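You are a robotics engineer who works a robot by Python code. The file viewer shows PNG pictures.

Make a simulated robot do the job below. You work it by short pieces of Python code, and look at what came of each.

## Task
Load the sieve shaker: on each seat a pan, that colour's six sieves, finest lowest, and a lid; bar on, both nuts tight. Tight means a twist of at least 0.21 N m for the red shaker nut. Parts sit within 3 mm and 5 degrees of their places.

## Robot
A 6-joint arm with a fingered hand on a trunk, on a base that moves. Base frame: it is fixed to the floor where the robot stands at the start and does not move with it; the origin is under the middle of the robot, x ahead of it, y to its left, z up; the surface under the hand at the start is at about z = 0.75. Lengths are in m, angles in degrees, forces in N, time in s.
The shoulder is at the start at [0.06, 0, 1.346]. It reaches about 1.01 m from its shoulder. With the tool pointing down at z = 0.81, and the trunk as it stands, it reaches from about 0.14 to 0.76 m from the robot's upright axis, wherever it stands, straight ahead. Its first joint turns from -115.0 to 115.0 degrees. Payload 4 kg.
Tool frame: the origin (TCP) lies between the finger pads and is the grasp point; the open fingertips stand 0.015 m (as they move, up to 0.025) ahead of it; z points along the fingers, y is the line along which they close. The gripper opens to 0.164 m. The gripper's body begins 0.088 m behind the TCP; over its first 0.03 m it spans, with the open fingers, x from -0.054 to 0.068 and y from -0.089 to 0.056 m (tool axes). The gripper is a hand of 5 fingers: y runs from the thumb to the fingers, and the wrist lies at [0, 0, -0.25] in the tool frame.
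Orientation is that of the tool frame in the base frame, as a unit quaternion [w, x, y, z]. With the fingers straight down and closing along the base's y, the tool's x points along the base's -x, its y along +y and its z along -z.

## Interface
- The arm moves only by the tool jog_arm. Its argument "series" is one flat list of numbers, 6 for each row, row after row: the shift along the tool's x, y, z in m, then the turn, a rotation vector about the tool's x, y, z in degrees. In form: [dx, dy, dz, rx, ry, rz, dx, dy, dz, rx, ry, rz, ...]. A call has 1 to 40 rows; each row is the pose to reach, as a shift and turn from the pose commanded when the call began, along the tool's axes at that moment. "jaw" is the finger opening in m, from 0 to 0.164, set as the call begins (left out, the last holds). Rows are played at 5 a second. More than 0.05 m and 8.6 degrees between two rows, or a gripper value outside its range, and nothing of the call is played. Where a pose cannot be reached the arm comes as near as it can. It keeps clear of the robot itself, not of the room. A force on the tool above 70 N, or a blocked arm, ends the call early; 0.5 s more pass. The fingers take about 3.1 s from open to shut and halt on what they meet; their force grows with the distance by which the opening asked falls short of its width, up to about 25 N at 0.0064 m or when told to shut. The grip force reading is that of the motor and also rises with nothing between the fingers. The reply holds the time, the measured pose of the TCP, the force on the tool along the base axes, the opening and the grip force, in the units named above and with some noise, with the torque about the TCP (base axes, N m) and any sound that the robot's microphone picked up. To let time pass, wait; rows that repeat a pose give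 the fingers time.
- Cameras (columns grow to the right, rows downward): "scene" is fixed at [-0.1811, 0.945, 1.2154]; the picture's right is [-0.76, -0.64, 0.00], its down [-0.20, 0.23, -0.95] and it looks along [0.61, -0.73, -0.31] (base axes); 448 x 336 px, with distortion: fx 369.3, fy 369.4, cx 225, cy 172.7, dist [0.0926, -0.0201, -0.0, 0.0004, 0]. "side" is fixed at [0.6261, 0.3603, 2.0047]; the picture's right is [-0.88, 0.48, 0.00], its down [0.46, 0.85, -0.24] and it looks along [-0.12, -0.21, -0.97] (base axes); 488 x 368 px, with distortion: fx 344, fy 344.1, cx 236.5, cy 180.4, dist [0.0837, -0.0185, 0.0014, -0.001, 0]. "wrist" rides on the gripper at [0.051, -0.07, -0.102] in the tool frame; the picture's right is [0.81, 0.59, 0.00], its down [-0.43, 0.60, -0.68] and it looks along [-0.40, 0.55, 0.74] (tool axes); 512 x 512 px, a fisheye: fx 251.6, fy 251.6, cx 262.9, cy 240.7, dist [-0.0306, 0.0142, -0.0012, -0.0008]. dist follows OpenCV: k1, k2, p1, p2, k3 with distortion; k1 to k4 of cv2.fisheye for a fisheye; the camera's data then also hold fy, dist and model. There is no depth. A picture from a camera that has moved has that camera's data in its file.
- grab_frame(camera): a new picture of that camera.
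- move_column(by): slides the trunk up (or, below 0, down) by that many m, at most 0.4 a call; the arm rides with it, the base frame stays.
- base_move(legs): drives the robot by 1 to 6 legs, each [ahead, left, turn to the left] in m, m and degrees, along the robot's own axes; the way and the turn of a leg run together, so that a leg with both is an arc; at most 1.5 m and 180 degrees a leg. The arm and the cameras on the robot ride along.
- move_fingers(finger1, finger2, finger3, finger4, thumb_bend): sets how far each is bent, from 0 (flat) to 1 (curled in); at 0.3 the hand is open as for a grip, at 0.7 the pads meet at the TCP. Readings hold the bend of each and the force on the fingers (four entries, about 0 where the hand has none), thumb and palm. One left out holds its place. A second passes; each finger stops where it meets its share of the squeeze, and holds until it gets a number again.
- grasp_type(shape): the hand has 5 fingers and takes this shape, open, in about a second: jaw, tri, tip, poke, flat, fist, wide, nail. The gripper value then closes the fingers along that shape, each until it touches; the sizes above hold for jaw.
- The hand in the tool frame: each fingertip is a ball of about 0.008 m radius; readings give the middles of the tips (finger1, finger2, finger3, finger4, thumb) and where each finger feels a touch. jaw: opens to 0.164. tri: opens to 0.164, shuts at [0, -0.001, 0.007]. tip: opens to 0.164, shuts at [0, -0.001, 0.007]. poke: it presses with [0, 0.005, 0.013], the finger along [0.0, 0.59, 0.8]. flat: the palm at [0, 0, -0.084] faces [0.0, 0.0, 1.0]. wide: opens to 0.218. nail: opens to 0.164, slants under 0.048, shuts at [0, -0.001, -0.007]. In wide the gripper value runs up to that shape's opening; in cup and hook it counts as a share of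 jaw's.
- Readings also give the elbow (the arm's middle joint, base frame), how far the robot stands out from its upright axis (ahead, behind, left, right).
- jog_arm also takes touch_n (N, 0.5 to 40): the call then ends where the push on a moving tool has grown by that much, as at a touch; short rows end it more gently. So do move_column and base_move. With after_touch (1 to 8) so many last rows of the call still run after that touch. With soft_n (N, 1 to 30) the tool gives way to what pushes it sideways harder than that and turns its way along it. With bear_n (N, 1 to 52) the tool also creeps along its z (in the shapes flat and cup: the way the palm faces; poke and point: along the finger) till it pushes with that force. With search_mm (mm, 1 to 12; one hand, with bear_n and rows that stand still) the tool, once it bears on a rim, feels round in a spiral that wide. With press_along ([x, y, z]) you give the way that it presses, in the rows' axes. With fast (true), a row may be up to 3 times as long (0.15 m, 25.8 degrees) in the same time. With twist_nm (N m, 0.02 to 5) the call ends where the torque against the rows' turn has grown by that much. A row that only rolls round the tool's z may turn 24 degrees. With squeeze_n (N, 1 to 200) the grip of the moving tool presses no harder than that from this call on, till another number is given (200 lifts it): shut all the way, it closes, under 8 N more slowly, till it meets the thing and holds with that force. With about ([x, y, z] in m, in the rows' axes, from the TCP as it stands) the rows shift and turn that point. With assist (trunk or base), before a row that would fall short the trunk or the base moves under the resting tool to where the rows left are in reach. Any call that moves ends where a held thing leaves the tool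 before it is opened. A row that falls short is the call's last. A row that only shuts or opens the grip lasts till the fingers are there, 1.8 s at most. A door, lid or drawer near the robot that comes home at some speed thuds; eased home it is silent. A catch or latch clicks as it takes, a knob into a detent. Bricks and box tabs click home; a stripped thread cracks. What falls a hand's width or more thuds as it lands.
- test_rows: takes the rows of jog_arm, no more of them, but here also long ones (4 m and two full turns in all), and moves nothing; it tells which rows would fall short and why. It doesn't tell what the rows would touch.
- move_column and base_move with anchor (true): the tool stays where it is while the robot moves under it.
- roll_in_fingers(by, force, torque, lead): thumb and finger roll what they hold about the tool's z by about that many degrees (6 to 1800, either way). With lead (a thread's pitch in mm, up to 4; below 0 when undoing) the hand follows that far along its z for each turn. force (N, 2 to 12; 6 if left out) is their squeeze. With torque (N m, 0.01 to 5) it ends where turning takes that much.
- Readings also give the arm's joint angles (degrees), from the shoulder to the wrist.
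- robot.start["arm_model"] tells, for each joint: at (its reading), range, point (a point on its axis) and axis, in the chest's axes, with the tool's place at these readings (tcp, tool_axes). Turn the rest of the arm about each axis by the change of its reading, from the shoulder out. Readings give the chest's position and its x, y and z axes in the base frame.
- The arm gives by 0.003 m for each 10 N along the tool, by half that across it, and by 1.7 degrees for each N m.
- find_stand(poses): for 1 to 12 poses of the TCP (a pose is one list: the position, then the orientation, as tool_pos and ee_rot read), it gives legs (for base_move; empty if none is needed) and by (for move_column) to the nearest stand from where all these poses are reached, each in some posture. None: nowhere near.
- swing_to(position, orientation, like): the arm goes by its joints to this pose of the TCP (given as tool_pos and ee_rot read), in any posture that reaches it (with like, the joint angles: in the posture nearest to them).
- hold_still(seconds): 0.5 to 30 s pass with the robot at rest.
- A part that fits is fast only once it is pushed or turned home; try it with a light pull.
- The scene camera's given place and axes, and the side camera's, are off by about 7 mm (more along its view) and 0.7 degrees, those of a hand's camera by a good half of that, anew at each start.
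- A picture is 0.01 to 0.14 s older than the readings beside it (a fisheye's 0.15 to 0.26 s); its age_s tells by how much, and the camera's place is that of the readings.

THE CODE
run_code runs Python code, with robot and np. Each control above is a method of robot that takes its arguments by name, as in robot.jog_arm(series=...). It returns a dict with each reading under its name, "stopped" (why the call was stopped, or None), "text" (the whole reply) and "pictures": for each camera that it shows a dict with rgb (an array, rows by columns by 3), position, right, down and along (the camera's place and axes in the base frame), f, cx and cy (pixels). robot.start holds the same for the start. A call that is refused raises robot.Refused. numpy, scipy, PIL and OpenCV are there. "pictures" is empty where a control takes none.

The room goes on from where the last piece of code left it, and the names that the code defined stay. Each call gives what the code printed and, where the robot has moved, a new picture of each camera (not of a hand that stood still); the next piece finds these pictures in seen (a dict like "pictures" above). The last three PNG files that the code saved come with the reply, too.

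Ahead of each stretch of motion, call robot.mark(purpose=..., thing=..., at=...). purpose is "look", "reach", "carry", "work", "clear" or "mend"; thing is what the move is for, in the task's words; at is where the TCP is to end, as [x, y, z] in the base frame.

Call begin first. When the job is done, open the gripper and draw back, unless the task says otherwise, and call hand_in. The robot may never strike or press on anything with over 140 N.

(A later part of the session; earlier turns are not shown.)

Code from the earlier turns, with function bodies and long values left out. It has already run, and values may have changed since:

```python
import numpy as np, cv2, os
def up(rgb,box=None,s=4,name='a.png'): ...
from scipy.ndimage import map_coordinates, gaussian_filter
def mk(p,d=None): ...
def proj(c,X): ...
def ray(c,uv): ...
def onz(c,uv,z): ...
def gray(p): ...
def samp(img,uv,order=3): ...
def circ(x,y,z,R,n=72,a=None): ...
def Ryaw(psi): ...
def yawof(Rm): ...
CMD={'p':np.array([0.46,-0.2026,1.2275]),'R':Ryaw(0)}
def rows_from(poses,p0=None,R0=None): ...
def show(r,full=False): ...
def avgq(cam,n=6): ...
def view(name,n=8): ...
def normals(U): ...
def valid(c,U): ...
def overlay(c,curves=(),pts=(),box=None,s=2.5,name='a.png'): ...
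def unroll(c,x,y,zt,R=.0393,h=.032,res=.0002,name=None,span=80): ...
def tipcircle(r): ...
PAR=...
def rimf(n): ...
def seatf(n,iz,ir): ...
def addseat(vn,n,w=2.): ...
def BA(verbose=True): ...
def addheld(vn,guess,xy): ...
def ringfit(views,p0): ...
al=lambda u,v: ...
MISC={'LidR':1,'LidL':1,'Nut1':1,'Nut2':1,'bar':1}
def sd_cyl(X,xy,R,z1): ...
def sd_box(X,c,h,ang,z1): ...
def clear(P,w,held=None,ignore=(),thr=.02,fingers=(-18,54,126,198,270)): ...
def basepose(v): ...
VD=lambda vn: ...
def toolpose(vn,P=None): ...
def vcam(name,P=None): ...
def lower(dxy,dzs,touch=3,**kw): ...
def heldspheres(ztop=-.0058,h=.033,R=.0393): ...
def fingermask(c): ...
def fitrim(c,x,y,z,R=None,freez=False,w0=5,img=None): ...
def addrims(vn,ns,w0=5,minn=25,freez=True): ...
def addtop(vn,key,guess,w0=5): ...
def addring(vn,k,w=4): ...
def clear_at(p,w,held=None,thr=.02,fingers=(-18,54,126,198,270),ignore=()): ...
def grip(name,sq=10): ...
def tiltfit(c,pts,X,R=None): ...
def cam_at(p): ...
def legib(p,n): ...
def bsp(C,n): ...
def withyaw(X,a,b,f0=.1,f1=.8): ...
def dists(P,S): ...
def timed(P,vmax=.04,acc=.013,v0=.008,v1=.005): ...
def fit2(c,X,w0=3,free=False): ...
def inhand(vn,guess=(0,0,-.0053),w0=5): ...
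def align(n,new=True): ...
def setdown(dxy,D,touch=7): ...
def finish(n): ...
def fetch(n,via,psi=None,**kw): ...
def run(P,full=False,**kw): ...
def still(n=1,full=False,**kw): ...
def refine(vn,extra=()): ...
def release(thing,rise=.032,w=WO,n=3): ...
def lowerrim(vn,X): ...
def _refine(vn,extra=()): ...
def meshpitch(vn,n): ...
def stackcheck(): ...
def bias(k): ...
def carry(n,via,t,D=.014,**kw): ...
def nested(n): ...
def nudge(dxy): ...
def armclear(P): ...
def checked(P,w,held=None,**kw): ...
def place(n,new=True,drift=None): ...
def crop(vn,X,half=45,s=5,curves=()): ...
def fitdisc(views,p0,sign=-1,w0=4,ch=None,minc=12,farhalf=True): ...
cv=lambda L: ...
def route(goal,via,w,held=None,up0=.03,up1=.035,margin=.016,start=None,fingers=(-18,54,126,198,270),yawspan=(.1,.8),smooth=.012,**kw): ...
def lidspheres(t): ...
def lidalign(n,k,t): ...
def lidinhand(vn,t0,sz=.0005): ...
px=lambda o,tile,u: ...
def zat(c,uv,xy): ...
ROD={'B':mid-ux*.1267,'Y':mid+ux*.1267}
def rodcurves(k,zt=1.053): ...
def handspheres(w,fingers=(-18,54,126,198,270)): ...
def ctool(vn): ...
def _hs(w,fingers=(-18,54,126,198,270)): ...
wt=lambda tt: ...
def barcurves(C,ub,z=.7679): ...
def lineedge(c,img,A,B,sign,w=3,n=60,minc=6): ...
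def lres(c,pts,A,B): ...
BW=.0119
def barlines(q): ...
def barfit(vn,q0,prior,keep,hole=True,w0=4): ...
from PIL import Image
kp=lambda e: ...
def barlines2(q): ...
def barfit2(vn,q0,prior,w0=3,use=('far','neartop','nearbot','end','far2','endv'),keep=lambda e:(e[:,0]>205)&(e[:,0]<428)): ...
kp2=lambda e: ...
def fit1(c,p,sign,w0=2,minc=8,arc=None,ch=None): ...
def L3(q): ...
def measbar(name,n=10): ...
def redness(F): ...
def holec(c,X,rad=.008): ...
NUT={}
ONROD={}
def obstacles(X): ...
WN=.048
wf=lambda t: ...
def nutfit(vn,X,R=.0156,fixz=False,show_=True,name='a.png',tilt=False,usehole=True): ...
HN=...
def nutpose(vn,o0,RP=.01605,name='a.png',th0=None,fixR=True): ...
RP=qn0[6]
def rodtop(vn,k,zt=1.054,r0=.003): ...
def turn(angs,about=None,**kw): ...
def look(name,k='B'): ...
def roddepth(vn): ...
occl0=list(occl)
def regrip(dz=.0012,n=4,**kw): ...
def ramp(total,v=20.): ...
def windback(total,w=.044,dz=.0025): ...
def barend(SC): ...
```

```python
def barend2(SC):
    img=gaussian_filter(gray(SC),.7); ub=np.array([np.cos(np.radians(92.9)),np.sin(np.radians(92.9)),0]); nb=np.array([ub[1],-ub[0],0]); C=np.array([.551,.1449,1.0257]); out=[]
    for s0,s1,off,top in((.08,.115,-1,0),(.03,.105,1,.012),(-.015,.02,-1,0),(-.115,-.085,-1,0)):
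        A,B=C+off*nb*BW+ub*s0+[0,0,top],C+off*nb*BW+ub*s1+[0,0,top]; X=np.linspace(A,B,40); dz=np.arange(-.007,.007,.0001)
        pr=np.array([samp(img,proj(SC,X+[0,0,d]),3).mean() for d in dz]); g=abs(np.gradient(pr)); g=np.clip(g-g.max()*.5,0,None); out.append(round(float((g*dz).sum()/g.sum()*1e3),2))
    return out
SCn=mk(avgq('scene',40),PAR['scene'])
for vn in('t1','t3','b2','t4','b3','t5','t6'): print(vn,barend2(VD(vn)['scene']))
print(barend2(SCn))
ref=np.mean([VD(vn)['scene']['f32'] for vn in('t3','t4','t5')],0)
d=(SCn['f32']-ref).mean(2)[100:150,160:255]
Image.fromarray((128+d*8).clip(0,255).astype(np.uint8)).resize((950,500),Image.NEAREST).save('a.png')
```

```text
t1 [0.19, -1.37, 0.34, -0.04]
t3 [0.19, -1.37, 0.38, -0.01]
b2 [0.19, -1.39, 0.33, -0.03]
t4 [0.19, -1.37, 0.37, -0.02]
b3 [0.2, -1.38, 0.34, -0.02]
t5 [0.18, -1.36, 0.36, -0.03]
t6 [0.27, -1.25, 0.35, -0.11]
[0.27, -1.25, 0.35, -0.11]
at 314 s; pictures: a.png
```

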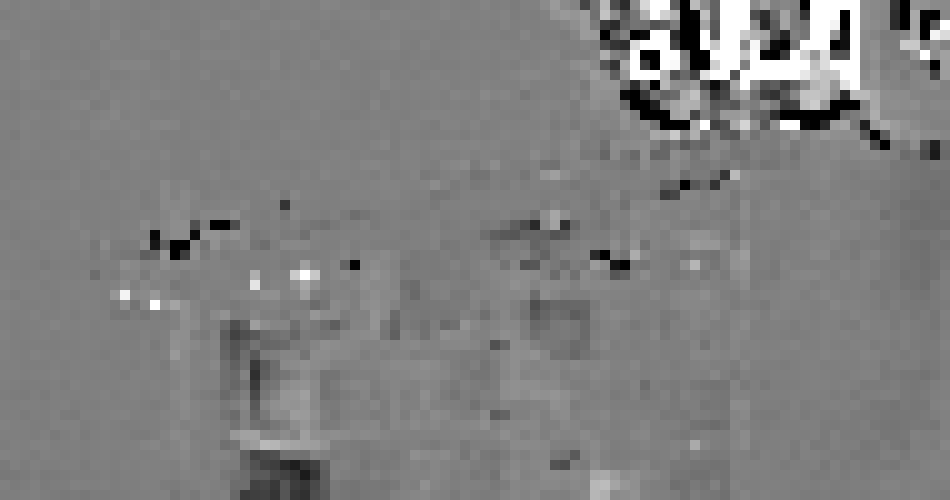

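```python
ONROD['B']=1.0545
psi0=yawof(CMD['R']); print(psi0)
G=[*NUT['Nut2'][:2],.7705,psi0+172.]
P=route(G,[[.6,-.04,1.11],[.66,-.13,.98]],WN,up0=.028,up1=.05,margin=.022,yawspan=(.0,.9),vmax=.047,v1=.003,acc=.012)
print(P.round(3)); cl=clear(P,WN,thr=.035); print(cl); checked(P,WN,ok=('hand:table','hand:barOn','hand:nutB'))
```

```text
87.89317904915019
route 0.47 m [[0.571, -0.015, 1.107], [0.613, -0.081, 1.078]]
[[  0.558   0.018   1.062  88.428]
 [  0.56    0.012   1.084  91.582]
 [  0.567  -0.003   1.096  96.467]
 [  0.576  -0.021   1.098 103.333]
 [  0.586  -0.037   1.094 111.304]
 [  0.594  -0.05    1.086 119.278]
 [  0.601  -0.06    1.076 127.251]
 [  0.607  -0.069   1.066 135.225]
 [  0.613  -0.076   1.055 143.199]
 [  0.618  -0.082   1.044 151.172]
 [  0.622  -0.088   1.033 159.146]
 [  0.626  -0.093   1.021 167.12 ]
 [  0.63   -0.098   1.01  175.094]
 [  0.634  -0.103   0.999 183.067]
 [  0.638  -0.107   0.987 191.041]
 [  0.642  -0.112   0.975 199.015]
 [  0.646  -0.116   0.962 206.988]
 [  0.65   -0.121   0.95  214.962]
 [  0.654  -0.125   0.936 222.936]
 [  0.658  -0.13    0.921 230.909]
 [  0.663  -0.135   0.904 238.883]
 [  0.668  -0.141   0.885 246.857]
 [  0.674  -0.147   0.862 254.018]
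 [  0.68   -0.154   0.831 259.307]
 [  0.684  -0.158   0.8   259.893]
 [  0.685  -0.159   0.779 259.893]
 [  0.685  -0.159   0.77  259.893]]
{'hand:rodB': (17.0, 1.2), 'hand:stackB': (23.4, 0.0), 'hand:table': (-2.0, 27.0), 'hand:Nut2': (5.4, 25.8), 'hand:knobB': (28.0, 0.0), 'hand:barOn': (-5.2, 0.0), 'hand:nutB': (6.1, 1.2)}
rows 27 J4 73..126 J6 33..45 J7 -380..-195 err 0.0002 {'hand:table': (-2.0, 27.0), 'hand:Nut2': (5.4, 25.8), 'hand:barOn': (-5.2, 0.0), 'hand:nutB': (6.1, 1.2)}
forearm 0.098
at 314 s; pictures: scene, wrist, side
```

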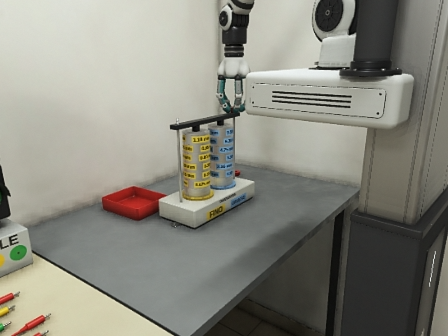

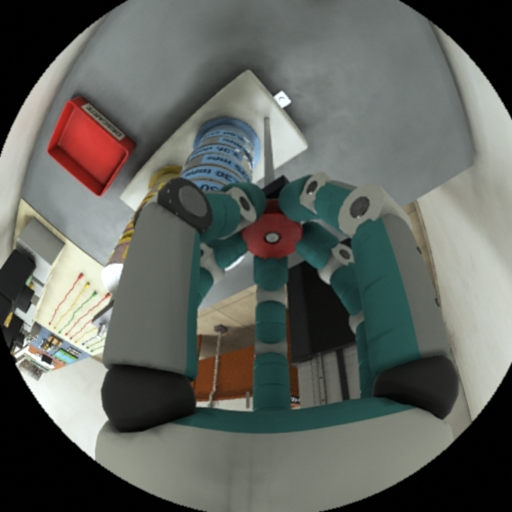

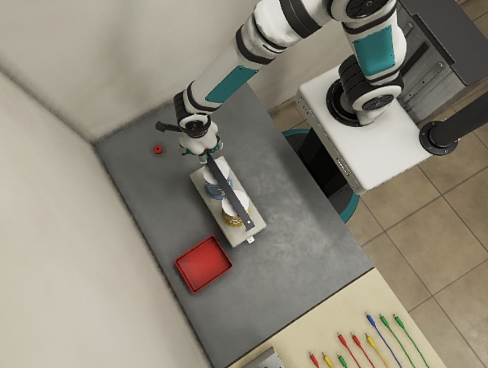

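```python
x,y,z=CMD['p']; psi=yawof(CMD['R'])
robot.mark(purpose='clear',thing='first red nut',at=[float(x),float(y),float(z+.027)])
r=run(np.array([[x,y,z,psi],[x,y,z+.003,psi],[x,y,z+.013,psi+2],[x,y,z+.023,psi+6],[x,y,z+.027,psi+9]]),jaw=WN)
view('relNut1',6); SCr=mk(avgq('scene',16),PAR['scene']); print(barend2(SCr)); overlay(SCr,[],box=(160,95,255,145),s=11,name='c.png')
assert r['stopped'] is None and r['width']>.044
psi0=yawof(CMD['R']); G=[*NUT['Nut2'][:2],.7705,psi0+160.]
P=route(G,[[.585,-.03,1.105],[.63,-.1,1.03]],WN,up0=.006,up1=.05,margin=.022,yawspan=(-.03,.9),vmax=.047,v1=.003,acc=.012)
print(P.round(3)[[0,1,2,3,-3,-2,-1]]); cl=clear(P,WN,thr=.035); print(cl); checked(P,WN,ok=('hand:table',))
robot.mark(purpose='reach',thing='second red nut',at=[float(v) for v in G[:3]])
r=run(P,full=True)
view('atNut2',10); occl=[]; q,C,R_=nutpose('atNut2',np.array([0,0,-.0035]),RP); print(C,(C-toolpose('atNut2')[0])*1e3); occl=occl0
```

```text
t 316.1 stop None p [0.5559, 0.0183, 1.0753] yaw 96.81 tilt [-0.17  0.15] F [-0.3, 0.6, 0.0] M [-0.01, 0.01, 0.04] w 0.0492 g 0.0
   off aim mm [-1.7  0.4  0.2]
[0.38, -1.35, 0.42, -0.12]
route 0.44 m [[0.605, -0.056, 1.115], [0.671, -0.142, 0.914]]
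[[  0.562   0.011   1.084  98.851]
 [  0.573  -0.006   1.092 103.067]
 [  0.585  -0.024   1.095 109.35 ]
 [  0.596  -0.041   1.089 117.16 ]
 [  0.685  -0.158   0.799 256.893]
 [  0.685  -0.159   0.779 256.893]
 [  0.685  -0.159   0.77  256.893]]
{'hand:rodB': (21.3, 0.4), 'hand:table': (-2.0, 25.0), 'hand:Nut2': (5.5, 24.0), 'hand:barOn': (21.7, 0.0), 'hand:nutB': (12.3, 0.0)}
rows 25 J4 73..124 J6 33..45 J7 -377..-207 err 0.0002 {'hand:table': (-2.0, 25.0), 'hand:Nut2': (5.5, 24.0), 'hand:nutB': (12.3, 0.0)}
forearm 0.098
t 322.1 stop None p [0.6831, -0.1591, 0.7696] yaw -102.91 tilt [-0.05  0.25] F [-0.1, 0.5, 0.2] M [0.0, 0.01, -0.01] w 0.0492 g 0.0
clock: 322.1
tool_pos: [0.6831, -0.1591, 0.7696]
ee_rot: [-0.001, 0.782, 0.623, -0.002]
contact_force: [-0.1, 0.5, 0.2]
moment: [0.0, 0.01, -0.01]
width: 0.0492
finger_force: 0.0
shape: jaw
bend: [0.58, 0.58, 0.58, 0.58, 0.58]
finger forces: [0.0, 0.0, 0.0, 0.0, 0.1, 0.0]
fingertips: [[0.0297, -0.0094, 0.0069], [0.019, 0.0265, 0.0062], [-0.0197, 0.0258, 0.0069], [-0.0301, -0.0096, 0.0058], [-0.0003, -0.0323, 0.0064]]
joint angles: [29.6, 73.6, 0.0, 73.7, -0.4, 32.8, -16.5]
elbow: [0.4634, -0.0343, 1.3383]
joints allow a turn about the tool's z of: [190.0, -150.0]
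trunk travel left (down, up): [-0.807, 0.183]
robot x, y, heading: [0.1011, 0.1382, 0.0]
stands out: [0.654, 0.342, 0.308, 0.365]
chest position: [0.1029, 0.1384, 1.278]
chest axes: [[1.0, 0.0, -0.0019], [0.0, 1.0, 0.0004], [0.0019, -0.0004, 1.0]]
   off aim mm [-1.6 -0.5 -0.9]
atNut2 top in tool [ 0.69  1.97 -4.16] tilt [-0.2 -0.1] +- [0.2 0.2] th 26.1 R [16.12  4.18] cost 0.15 120 bottom in tool [ 0.67  2.04 12.84]
[ 0.6862 -0.1583  0.7736] [2.0937 0.2402 4.15  ]
at 322 s; pictures: scene, wrist, side, c.png, a.png
```

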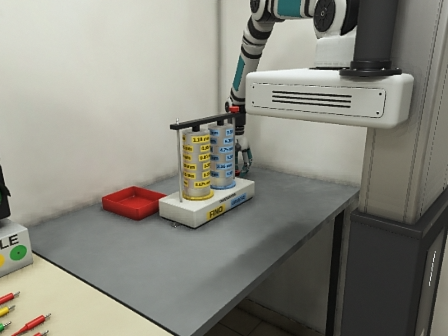

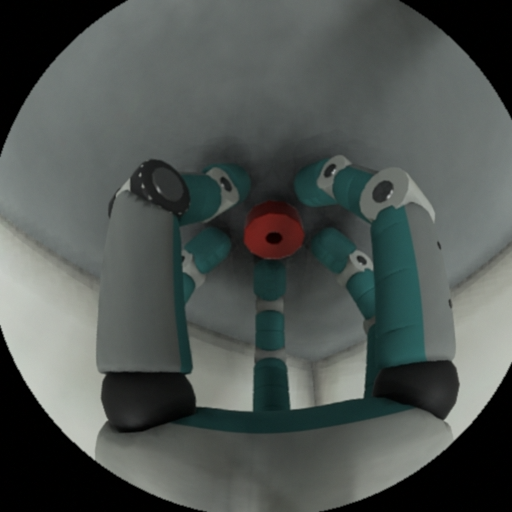

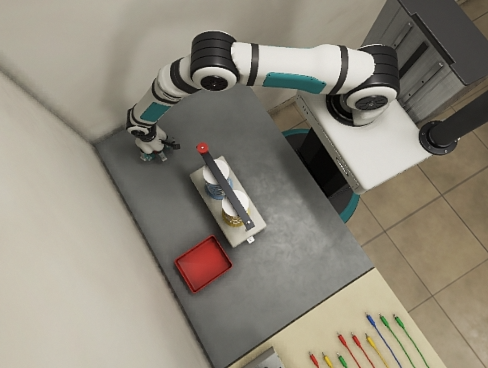

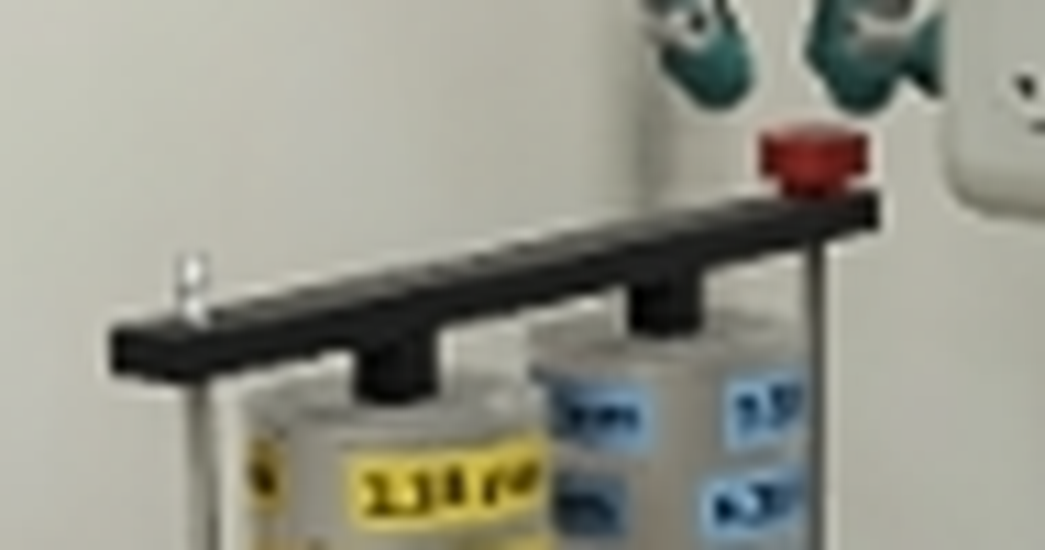

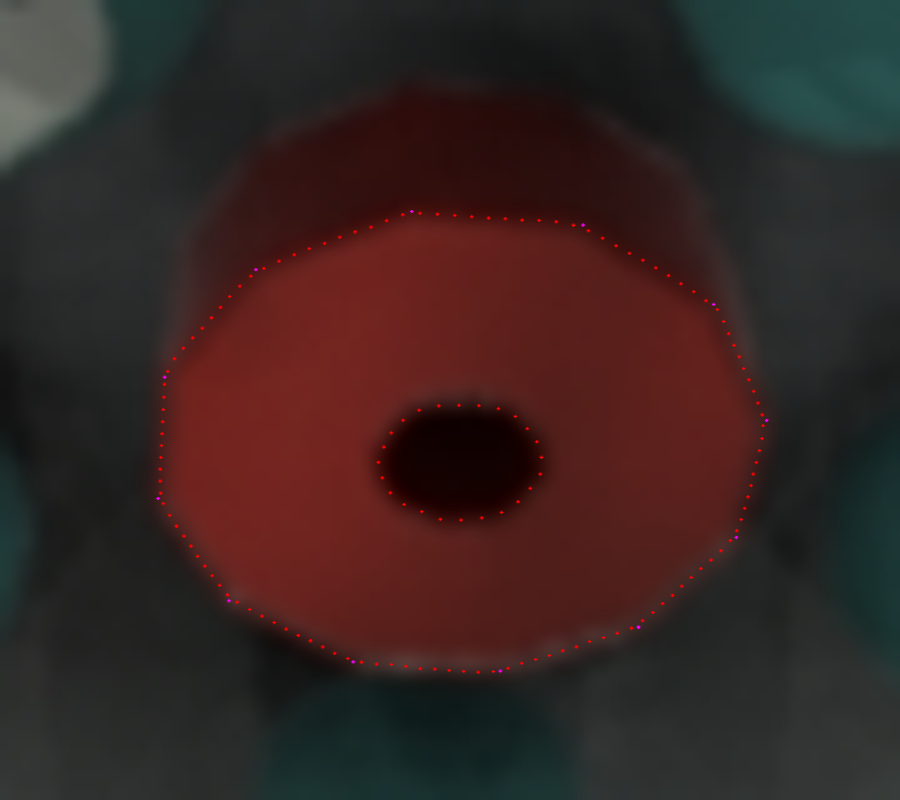

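```python
x,y,z=CMD['p']; psi=yawof(CMD['R'])
r=run(np.array([[x+.0019,y+.0002,z,psi]]*4),jaw=0,squeeze_n=22); print(r['finger forces'])
view('gripNut2',8); q,C,R_=nutpose('gripNut2',np.array([0,0,-.0042]),RP)
MISC.pop('Nut2',None); PS2=97.
G=[*(np.array(ROD['Y'])-(Ryaw(PS2)@[.0002,-.0005,0])[:2]),1.054+.011+.023,PS2]
P=route(G,[[.67,-.08,.95],[.63,.1,1.09],[.57,.23,1.12]],.028,held=HN,up0=.03,up1=.012,margin=.024,yawspan=(.02,.99),vmax=.047)
print(P.round(3)); cl=clear(P,.028,HN,thr=.035); print(cl); checked(P,.028,HN,ok=('hand:table',))
```

```text
t 323.4 stop None p [0.6846, -0.1582, 0.7704] yaw -102.91 tilt [-0.05  0.25] F [0.3, 0.3, 1.0] M [0.0, -0.03, 0.0] w 0.0274 g 19.7
   off aim mm [-1.3  0.4  0.3]
[2.2, 1.4, 1.5, 2.1, 0.9, 0.1]
gripNut2 top in tool [ 0.04  0.36 -2.41] tilt [-0.2 -0. ] +- [0.4 0.3] th -4.0 R [16.12  4.22] cost 0.19 51 bottom in tool [ 0.03  0.42 14.59]
route 0.61 m [[0.68, -0.103, 0.901], [0.673, -0.059, 0.943], [0.661, 0.025, 1.045]]
[[   0.685   -0.158    0.785 -103.097]
 [   0.685   -0.152    0.811 -101.63 ]
 [   0.683   -0.135    0.845  -95.81 ]
 [   0.681   -0.119    0.873  -87.913]
 [   0.679   -0.104    0.894  -79.814]
 [   0.678   -0.09     0.911  -71.714]
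 [   0.676   -0.077    0.926  -63.615]
 [   0.674   -0.064    0.94   -55.515]
 [   0.672   -0.052    0.954  -47.416]
 [   0.67    -0.04     0.966  -39.316]
 [   0.668   -0.029    0.979  -31.216]
 [   0.666   -0.018    0.99   -23.117]
 [   0.663   -0.006    1.001  -15.017]
 [   0.659    0.006    1.01    -6.918]
 [   0.655    0.019    1.019    1.182]
 [   0.651    0.032    1.027    9.281]
 [   0.646    0.046    1.034   17.381]
 [   0.64     0.06     1.041   25.48 ]
 [   0.634    0.074    1.047   33.58 ]
 [   0.628    0.089    1.053   41.679]
 [   0.621    0.105    1.059   49.779]
 [   0.614    0.121    1.064   57.878]
 [   0.606    0.139    1.07    65.978]
 [   0.596    0.159    1.075   74.078]
 [   0.586    0.182    1.081   82.177]
 [   0.572    0.211    1.088   90.049]
 [   0.557    0.243    1.093   95.514]
 [   0.547    0.265    1.095   96.948]
 [   0.543    0.272    1.088   97.   ]]
{'hand:rodB': (34.1, 15.6), 'hand:rodY': (23.1, 29.0), 'hand:stackB': (29.1, 18.9), 'hand:table': (-2.3, 0.0), 'hand:barOn': (23.9, 23.2), 'hand:nutB': (23.7, 15.4), 'held:rodY': (21.3, 29.0), 'held:table': (0.5, 0.0)}
rows 29 J4 75..127 J6 33..42 J7 -171..-16 err 0.0003 {'hand:table': (-2.3, 0.0), 'held:table': (0.5, 0.0)}
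forearm 0.105
Traceback (most recent call last):
  File "code123", line 7, in <module>
    print(P.round(3)); cl=clear(P,.028,HN,thr=.035); print(cl); checked(P,.028,HN,ok=('hand:table',))
                                                                ~~~~~~~^^^^^^^^^^^^^^^^^^^^^^^^^^^^^^
  File "code57", line 10, in checked
    tx=robot.test_rows(series=rows_from([(p[:3],float(p[3])) for p in P]))['text']; assert tx.startswith('every row is in reach'),tx
                                                                                           ~~~~~~~~~~~~~^^^^^^^^^^^^^^^^^^^^^^^^^
AssertionError: would fall short: row 25, 26, 27, 28, 29 (row 25: joint 6 at its end (1 is at the shoulder); short by 0.003 m and 20.0 degrees; another posture of the arm reaches the last pose; with assist the robot looks for a place from which the rows are in reach)
fingertips at the last pose, as now bent (base frame): [[0.552, 0.253, 1.081], [0.527, 0.258, 1.081], [0.523, 0.282, 1.08], [0.547, 0.294, 1.081], [0.566, 0.275, 1.081]]
at 323 s; pictures: scene, wrist, side, a.png
```

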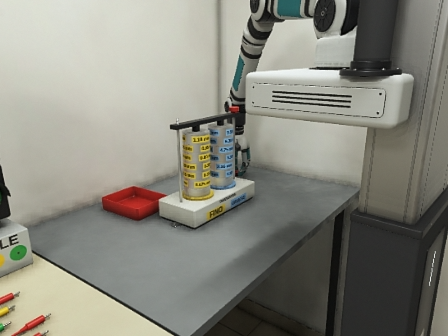

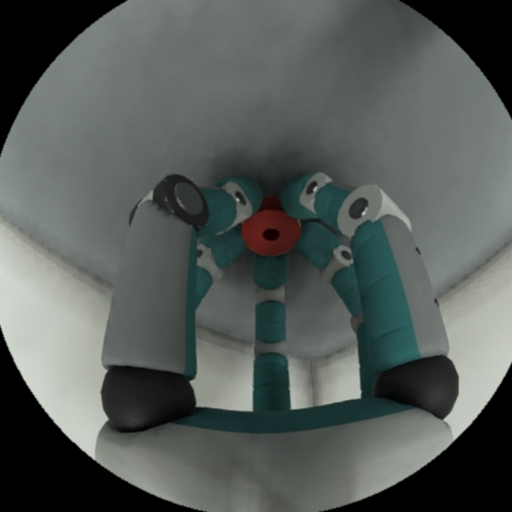

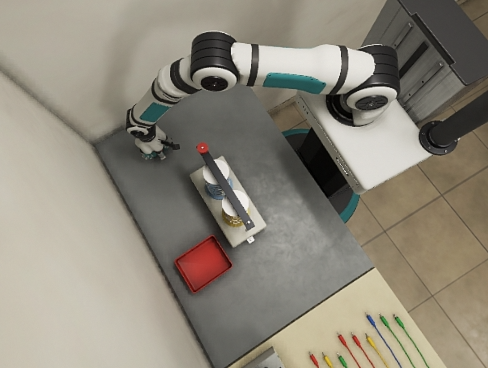

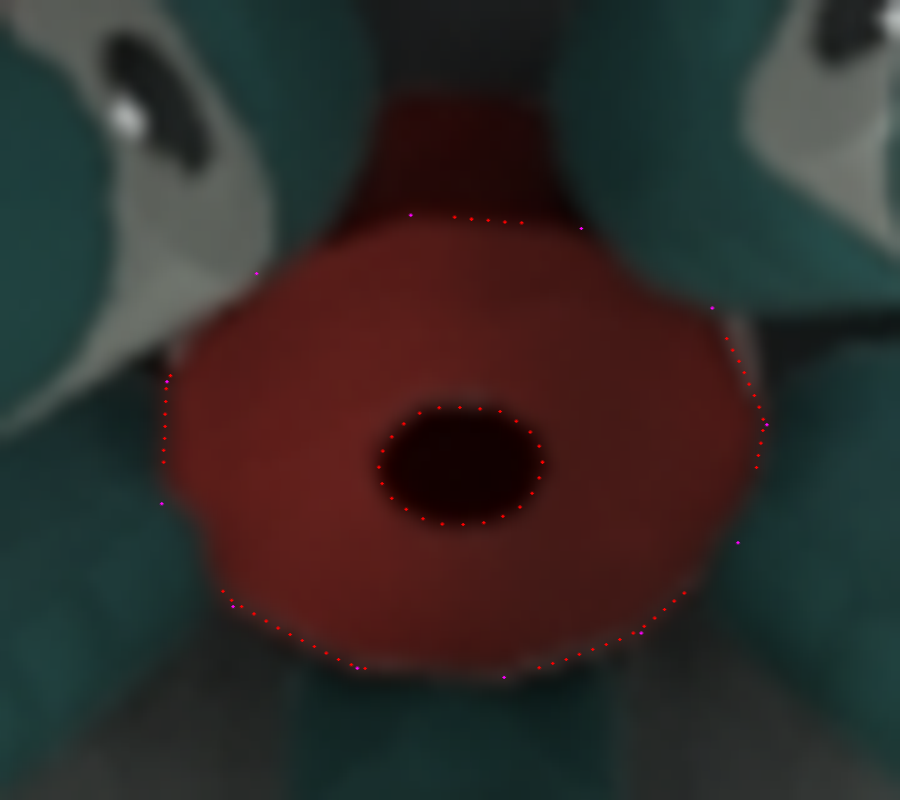

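```python
_rows_from=rows_from
def rows_from(poses,*a,**k):
    s=np.array(_rows_from(poses,*a,**k)).reshape(-1,6)
    assert abs(s[:,3:5]).max()<.05,abs(s[:,3:5]).max()
    s[:,5]=np.degrees(np.unwrap(np.radians(np.r_[0,s[:,5]])))[1:]
    return [float(round(v,5)) for v in s.ravel()]
PS2=96.
G=[*(np.array(ROD['Y'])-(Ryaw(PS2)@[.0002,-.0003,0])[:2]),1.054+.012+.022,PS2]
P=route(G,[[.68,-.1,.93],[.65,.05,1.08],[.58,.2,1.125]],.028,held=HN,up0=.03,up1=.018,margin=.028,yawspan=(.02,1.),vmax=.047,v1=.003)
P=np.vstack([[*CMD['p'][:2],CMD['p'][2]+.003,yawof(CMD['R'])],P])
print(P.round(3)[[0,1,2,3,-5,-4,-3,-2,-1]]); cl=clear(P,.028,HN,thr=.035); print(cl); checked(P,.028,HN,ok=('hand:table',))
robot.mark(purpose='carry',thing='second red nut',at=[float(G[0]),float(G[1]),1.054])
r=run(P,full=True)
view('hovNut2',12); up(VD('hovNut2')['cam']['rgb'],box=(170,90,370,290),s=4.5,name='b.png')
qn,Cn,Rn=nutpose('hovNut2',np.array([.0002,-.0003,-.0045]),RP)
for zt in(1.054,1.055): 
    p,n,res=rodtop('hovNut2','Y',zt); print(zt,p,n,res,'nut bottom-rod',((Cn+Rn[:,2]*.016-p[:3])*1e3).round(2))
```

```text
route 0.64 m [[0.686, -0.059, 0.946], [0.664, 0.049, 1.041], [0.577, 0.21, 1.151]]
[[   0.685   -0.158    0.773 -103.107]
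 [   0.685   -0.158    0.784 -103.103]
 [   0.685   -0.151    0.809 -102.01 ]
 [   0.686   -0.132    0.843  -97.024]
 [   0.577    0.21     1.13    84.407]
 [   0.562    0.237    1.129   90.678]
 [   0.549    0.261    1.115   94.646]
 [   0.544    0.271    1.097   95.875]
 [   0.544    0.272    1.088   96.   ]]
{'hand:rodY': (23.2, 31.0), 'hand:table': (-2.3, 0.0), 'hand:barOn': (33.1, 8.4), 'hand:nutB': (27.9, 15.2), 'held:rodY': (21.3, 31.0), 'held:table': (0.5, 0.0)}
rows 31 J4 73..127 J6 33..48 J7 -167..-16 err 0.0003 {'hand:table': (-2.3, 0.0), 'held:table': (0.5, 0.0)}
forearm 0.099
t 330.7 stop None p [0.5447, 0.2714, 1.0879] yaw 95.91 tilt [-0.09  0.08] F [-0.2, 0.4, 0.0] M [-0.01, 0.0, 0.02] w 0.0269 g 22.1
clock: 330.7
tool_pos: [0.5447, 0.2714, 1.0879]
ee_rot: [0.001, 0.743, -0.67, 0.0]
contact_force: [-0.2, 0.4, 0.0]
moment: [-0.01, 0.0, 0.02]
width: 0.0269
finger_force: 22.1
shape: jaw
bend: [0.65, 0.65, 0.64, 0.64, 0.63]
finger forces: [19.5, 17.9, 23.7, 21.4, 21.5, 0.0]
fingertips: [[0.0186, -0.0065, 0.0057], [0.0109, 0.016, 0.0059], [-0.0121, 0.0163, 0.0067], [-0.0193, -0.006, 0.0063], [-0.0001, -0.0199, 0.0069]]
touch: [[0.014, -0.0027, 0.0056], [0.009, 0.0126, 0.0058], [-0.0102, 0.0124, 0.0067], [-0.0147, -0.0033, 0.0059], [-0.0022, -0.0166, 0.0067]]
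joint angles: [-19.0, 11.5, 0.0, 127.2, 0.0, 41.3, -167.0]
elbow: [0.2629, 0.1739, 1.6183]
joints allow a turn about the tool's z of: [340.0, 0.0]
trunk travel left (down, up): [-0.807, 0.183]
robot x, y, heading: [0.1011, 0.1382, 0.0]
stands out: [0.545, 0.342, 0.308, 0.308]
chest position: [0.1015, 0.14, 1.2774]
chest axes: [[1.0, 0.0, -0.001], [0.0, 1.0, -0.0013], [0.001, 0.0013, 1.0]]
   off aim mm [ 1.1 -0.2 -0.1]
hovNut2 top in tool [-0.33  0.05 -4.98] tilt [0.9 0.8] +- [0.5 0.4] th -1.3 R [16.12  4.2 ] cost 0.45 51 bottom in tool [-0.09 -0.23 12.02]
1.054 [0.5454 0.2696 1.054  0.004 ] 42 0.21 nut bottom-rod [-0.48  1.79 22.54]
1.055 [0.546  0.2693 1.055  0.004 ] 43 0.21 nut bottom-rod [-1.04  2.06 21.54]
at 331 s; pictures: scene, wrist, side, b.png, a.png
```

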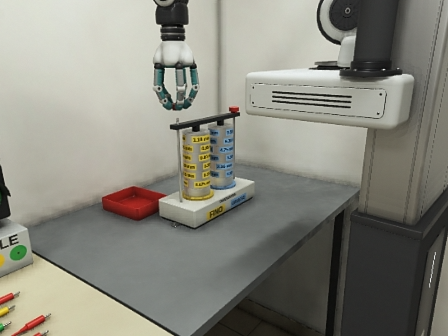

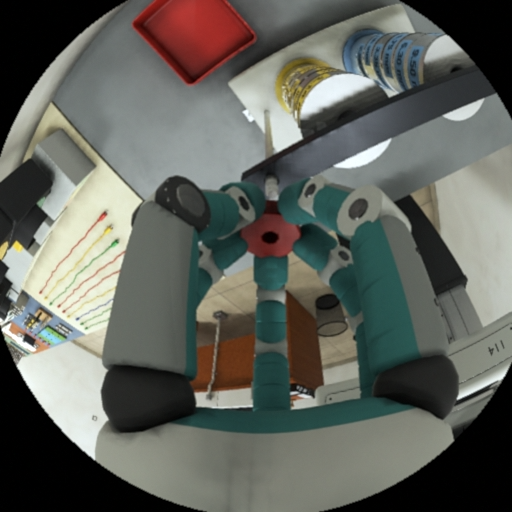

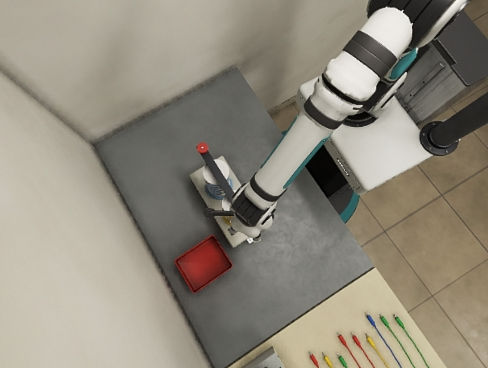

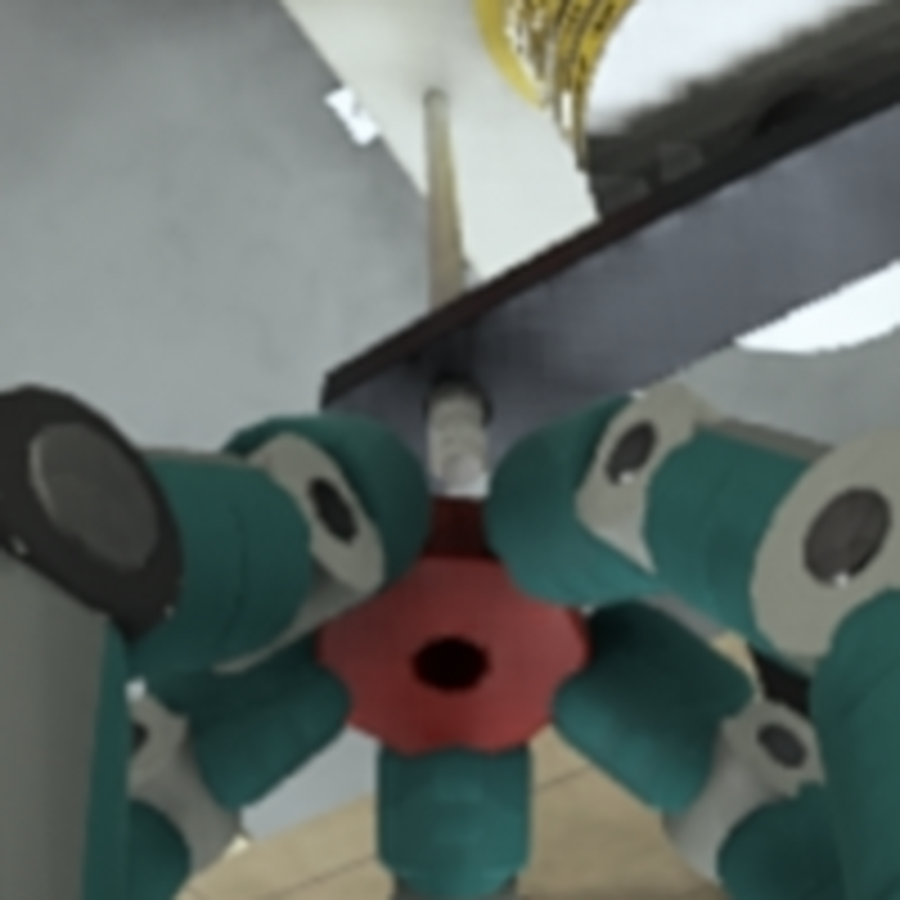

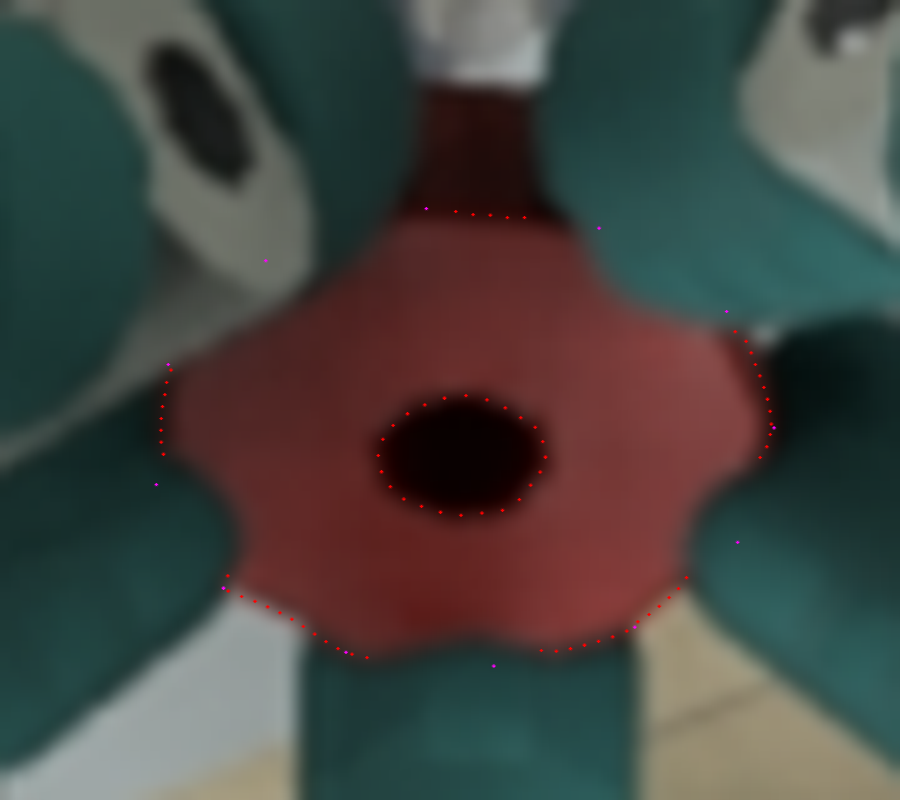

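```python
r=robot.hold_still(seconds=.5); show(r); print(tipcircle(r))
view('hovNut2b',14); vn='hovNut2b'; refine(vn); c=vcam(vn); print(toolpose(vn)[0],basepose(VD(vn))[0])
qn,Cn,Rn=nutpose(vn,np.array([.0002,-.0003,-.0045]),RP,name=None)
qb,E=barfit(vn,np.array([.551,.1449,1.038,np.radians(92.9),0]),np.array([.003,1e-5,.003,.002,.001]),lambda e:np.ones(len(e),bool),hole=False,w0=2.5)
ub=np.array([np.cos(np.radians(92.9)),np.sin(np.radians(92.9))])
g=dict(c); g['rgb']=c['rgb']
box=(240,155,305,210)
overlay(g,[circ(*ROD['Y'],1.0543,.0031,16),circ(*ROD['Y'],1.038,.004,16)]+barcurves(np.array([.551,.1449]),ub,1.038)[:2]+[np.array([[*ROD['Y'],z] for z in np.arange(.9,1.025,.01)])],box=box,s=11,name='a.png'); a=np.array(Image.open('a.png'))
overlay(g,[],box=box,s=11,name='a.png'); Image.fromarray(np.hstack([a,np.array(Image.open('a.png'))])).save('a.png')
c=vcam('hovNut1b'); overlay(c,[circ(*ROD['B'],1.0543,.0031,16),circ(*ROD['B'],1.038,.004,16)]+barcurves(np.array([.551,.1449]),ub,1.038)[:2],box=(240,145,305,205),s=11,name='b.png')
print('nut bottom - rod',(Cn+Rn[:,2]*.016-np.r_[ROD['Y'],1.0543])*1e3)
```

```text
t 331.2 stop None p [0.5446, 0.2713, 1.0879] yaw 95.91 tilt [-0.09  0.08] F [0.4, 1.1, -0.2] M [-0.01, 0.01, -0.01] w 0.0269 g 22.3
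(array([-0.0004, -0.0001,  0.0199]), array([ 0.0002, -0.0002,  0.0002, -0.0001, -0.0001]))
   view hovNut2b [] [('Y', 20)] [-0.3  1.   0. ] [ 0.05  0.02 -0.01]
[0.5443 0.2722 1.0876] [0.5447 0.2712 1.0876]
hovNut2b top in tool [-0.41  0.13 -4.85] tilt [0.6 1. ] +- [0.5 0.4] th -1.8 R [16.12  4.21] cost 0.43 51 bottom in tool [-0.12 -0.03 12.14]
bar [0.5498 0.1449 1.0338] [92.95  0.01] sd [0.2 0.  0.5] [0.05 0.06] in tool [127.2   7.9  53.8] yaw rel -183.09 {'far': 73, 'neartop': 71, 'nearbot': 1} 0
nut bottom - rod [ 0.372   0.8578 22.1547]
at 331 s; pictures: scene, wrist, side, a.png, b.png
```

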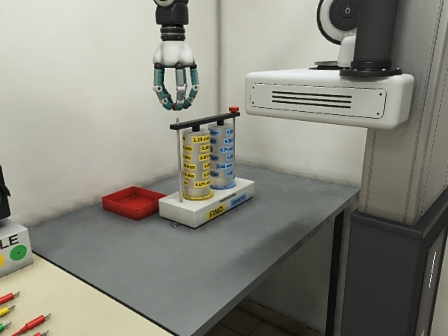

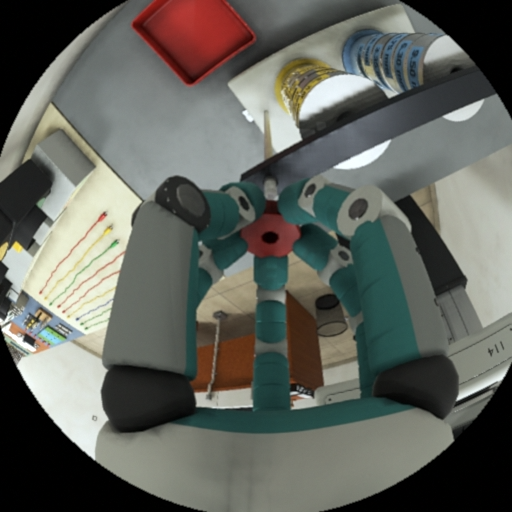

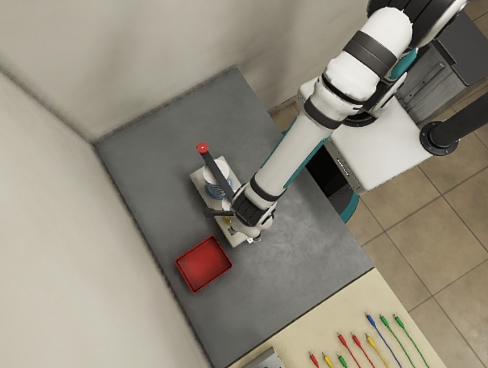

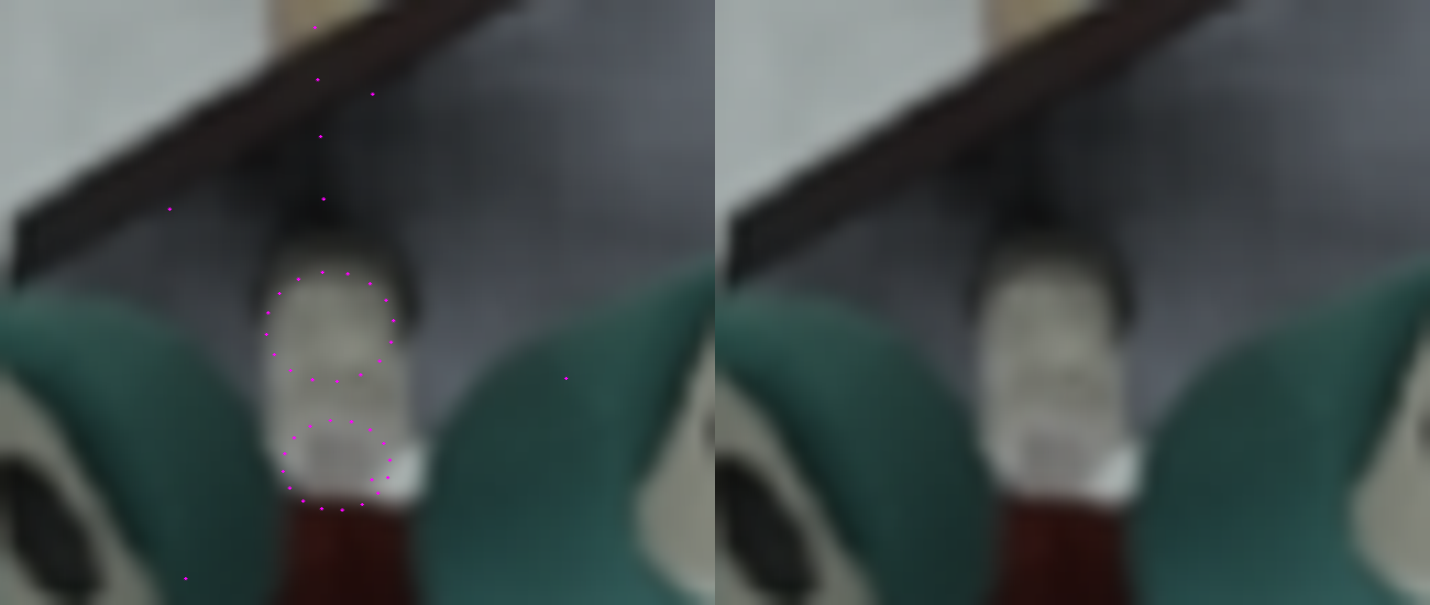

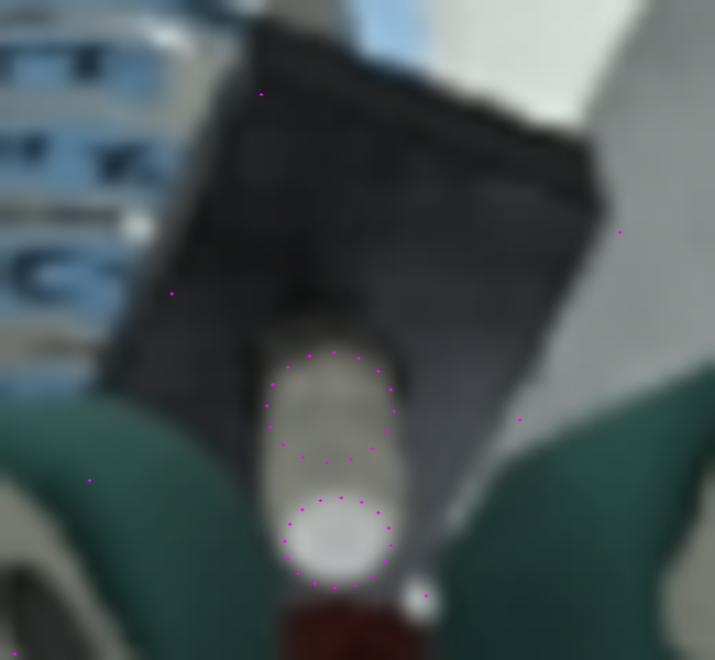

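```python
psi=yawof(CMD['R'])
r=lower((-.0004,-.0009),[.005,.011,.017,.0205,.0225,.0245,.027,.030,.0322,.034,.0355,.037],touch=4); CMD['R']=Ryaw(psi)
print(r['text'][-300:])
q,C=look('onNut2'); roddepth('onNut2'); print(barend2(VD('onNut2')['scene']))
```

```text
t 333.1 stop stopped in row 6: the force on the tool changed by as much as was asked; the commanded pose now lies on the row's line, as far along as the tool got p [0.5434, 0.2718, 1.0668] yaw 95.91 tilt [-0.09  0.08] F [-1.1, -0.3, 0.2] M [0.04, 0.01, -0.01] w 0.0269 g 22.1
   off aim mm [-0.5  0.5 16.2]
   went [ -0.9  -0.4 -20.8]
 out: [0.544, 0.342, 0.308, 0.308]
chest position: [0.1015, 0.14, 1.2774]
chest axes: [[1.0, 0.0, -0.0009], [0.0, 1.0, -0.0013], [0.0009, 0.0013, 1.0]]
stopped in row 6: the force on the tool changed by as much as was asked; the commanded pose now lies on the row's line, as far along as the tool got
onNut2 top in tool [ 0.01 -0.26 -5.69] tilt [1.4 1.3] +- [0.5 0.6] th -0.5 R [16.12  4.17] cost 0.51 50 bottom in tool [ 0.4  -0.69 11.3 ]
   nut top world [0.5433 0.2723 1.0729]
onNut2 top in tool [ 0.01 -0.26 -5.69] tilt [1.4 1.3] +- [0.5 0.6] th -0.5 R [16.12  4.17] cost 0.51 50 bottom in tool [ 0.4  -0.69 11.3 ]
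   rod top below nut top: 7.80 mm contrast 36.54904
[0.42, -1.25, 0.45, -0.12]
at 333 s; pictures: scene, wrist, side, a.png, b.png
```

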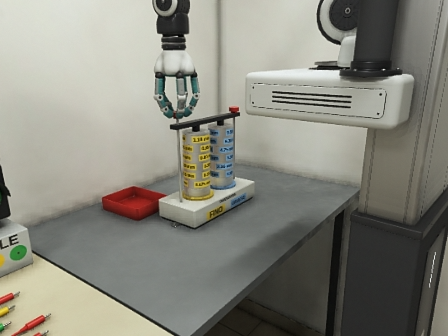

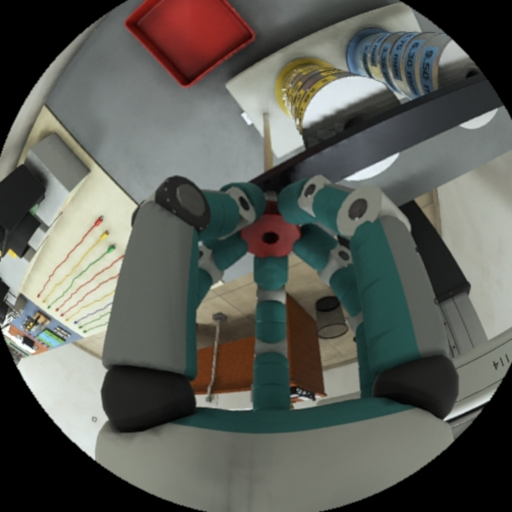

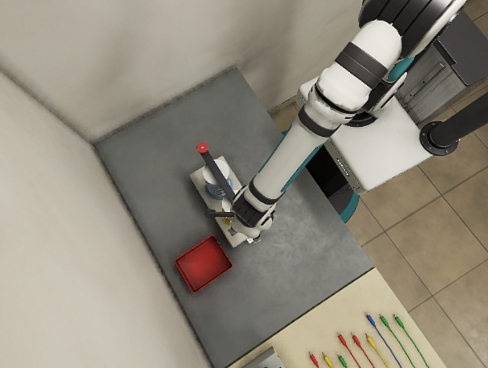

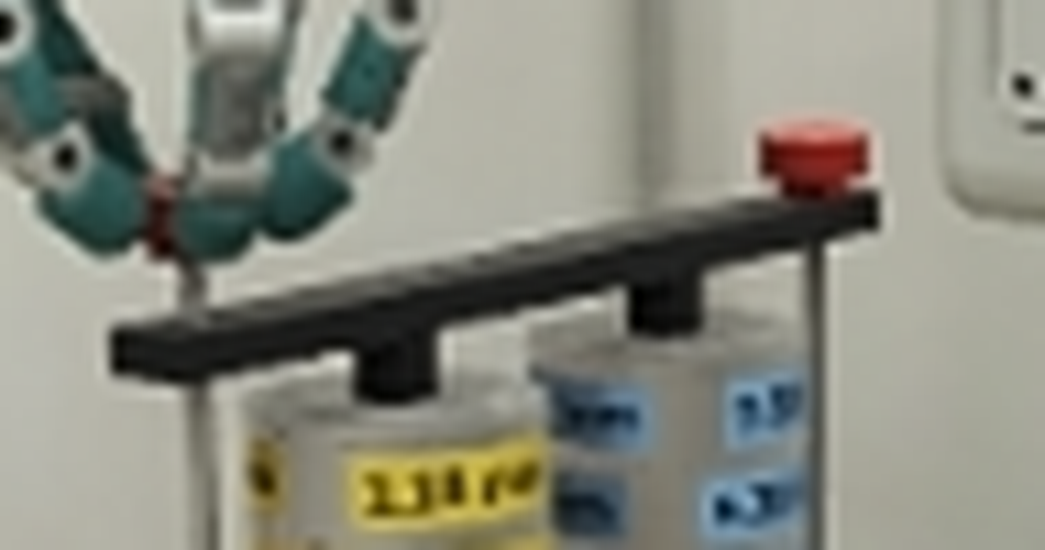

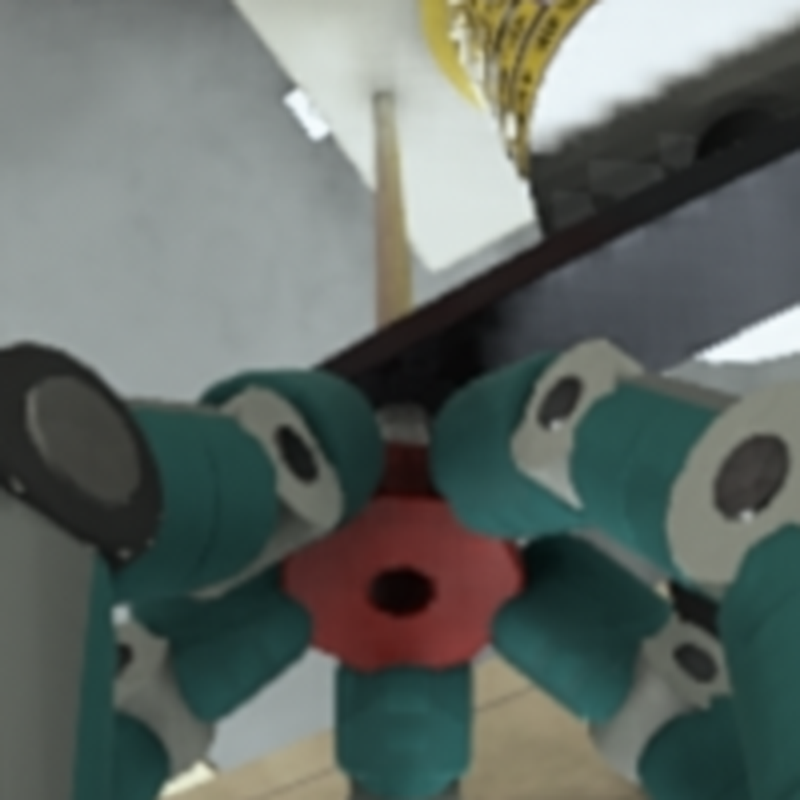

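```python
def relpose(vn,ref,k='Y'):
    # view pose from picture matching of the bar's edges, seat ring and rod against a reference view
    pass
def holepx(vn):
    c=vcam(vn); q,C,R_=nutpose(vn,np.array([.0002,-.0003,-.0045]),RP,name=None); return holec(c,C,.0075)
for vn in('hovNut1b','gripNut1','gripNut2','hovNut2b','onNut2'):
    u=holepx(vn); c=vcam(vn); tp,Rm=toolpose(vn); d=Rm.T@ray(c,u)[0]; o=Rm.T@(c['C']-tp)
    print('   px',u.round(2),[((o+d*(z-o[2])/d[2])[:2]*1e3).round(2).tolist() for z in(-.006,-.005,-.004,-.003)])
vn='onNut2'; refine(vn); c=vcam(vn); print(toolpose(vn)[0],basepose(VD(vn))[0])
print('nut top by hole',[onz(c,holepx(vn),z)[0].round(4).tolist() for z in(1.0703,1.0713)],ROD['Y'])
box=(240,150,305,255)
cur=lambda z:[circ(*ROD['Y'],1.038,.004,16),circ(*ROD['Y'],z,.0042,16),circ(*ROD['Y'],z,.0158,36),np.array([[*ROD['Y'],zz] for zz in np.arange(.9,1.025,.01)])]+[np.array([[*(np.array([.551,.1449])+ub*s+np.array([ub[1],-ub[0]])*BW),zz] for s in np.arange(.1,.145,.004)]) for zz in(1.0257,1.037)]
overlay(c,cur(1.0705),box=box,s=9,name='a.png'); a=np.array(Image.open('a.png'))
overlay(vcam('hovNut2b'),cur(1.0705)[:1]+cur(1.07)[3:],box=box,s=9,name='a.png'); Image.fromarray(np.hstack([a,np.array(Image.open('a.png'))])).save('a.png')
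```

```text
hovNut1b top in tool [ 0.21 -0.81 -6.18] tilt [0.2 0.2] +- [0.4 0.4] th 7.7 R [16.12  4.21] cost 0.27 51 bottom in tool [ 0.27 -0.87 10.82]
   px [269.88 236.85] [[0.3, -0.84], [-0.18, -0.11], [-0.67, 0.63], [-1.16, 1.37]]
gripNut1 top in tool [ 0.18 -0.31 -4.24] tilt [ 0.3 -0.4] +- [0.3 0.3] th 6.8 R [16.12  4.2 ] cost 0.19 52 bottom in tool [ 0.07 -0.4  12.76]
   px [269.13 236.01] [[0.32, -1.53], [-0.17, -0.8], [-0.66, -0.07], [-1.14, 0.66]]
gripNut2 top in tool [ 0.05  0.36 -2.42] tilt [-0.2 -0.1] +- [0.4 0.3] th 26.0 R [16.12  4.22] cost 0.19 51 bottom in tool [ 0.03  0.41 14.58]
   px [271.68 234.15] [[2.08, -1.8], [1.61, -1.07], [1.14, -0.35], [0.67, 0.38]]
hovNut2b top in tool [-0.41  0.13 -4.85] tilt [0.6 1. ] +- [0.5 0.4] th -1.8 R [16.12  4.21] cost 0.43 51 bottom in tool [-0.12 -0.03 12.14]
   px [269.21 237.01] [[-0.04, -0.95], [-0.53, -0.21], [-1.02, 0.52], [-1.51, 1.26]]
onNut2 top in tool [ 0.06 -0.35 -5.82] tilt [1.7 1.6] +- [0.5 0.4] th 1.4 R [16.12  4.18] cost 0.51 49 bottom in tool [ 0.55 -0.84 11.17]
   px [269.47 237.3 ] [[-0.05, -0.71], [-0.54, 0.03], [-1.03, 0.77], [-1.52, 1.5]]
   view onNut2 [] [('Y', 20)] [-0.1  0.5  0. ] [ 0.03  0.01 -0.  ]
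[0.5429 0.2728 1.0673] [0.543  0.2723 1.0672]
onNut2 top in tool [ 0.06 -0.35 -5.82] tilt [1.7 1.6] +- [0.5 0.4] th 1.4 R [16.12  4.18] cost 0.51 49 bottom in tool [ 0.55 -0.84 11.17]
onNut2 top in tool [ 0.06 -0.35 -5.82] tilt [1.7 1.6] +- [0.5 0.4] th 1.4 R [16.12  4.18] cost 0.51 49 bottom in tool [ 0.55 -0.84 11.17]
nut top by hole [[0.5413, 0.2741, 1.0703], [0.5421, 0.2737, 1.0713]] [0.544  0.2715]
at 333 s; pictures: a.png
```

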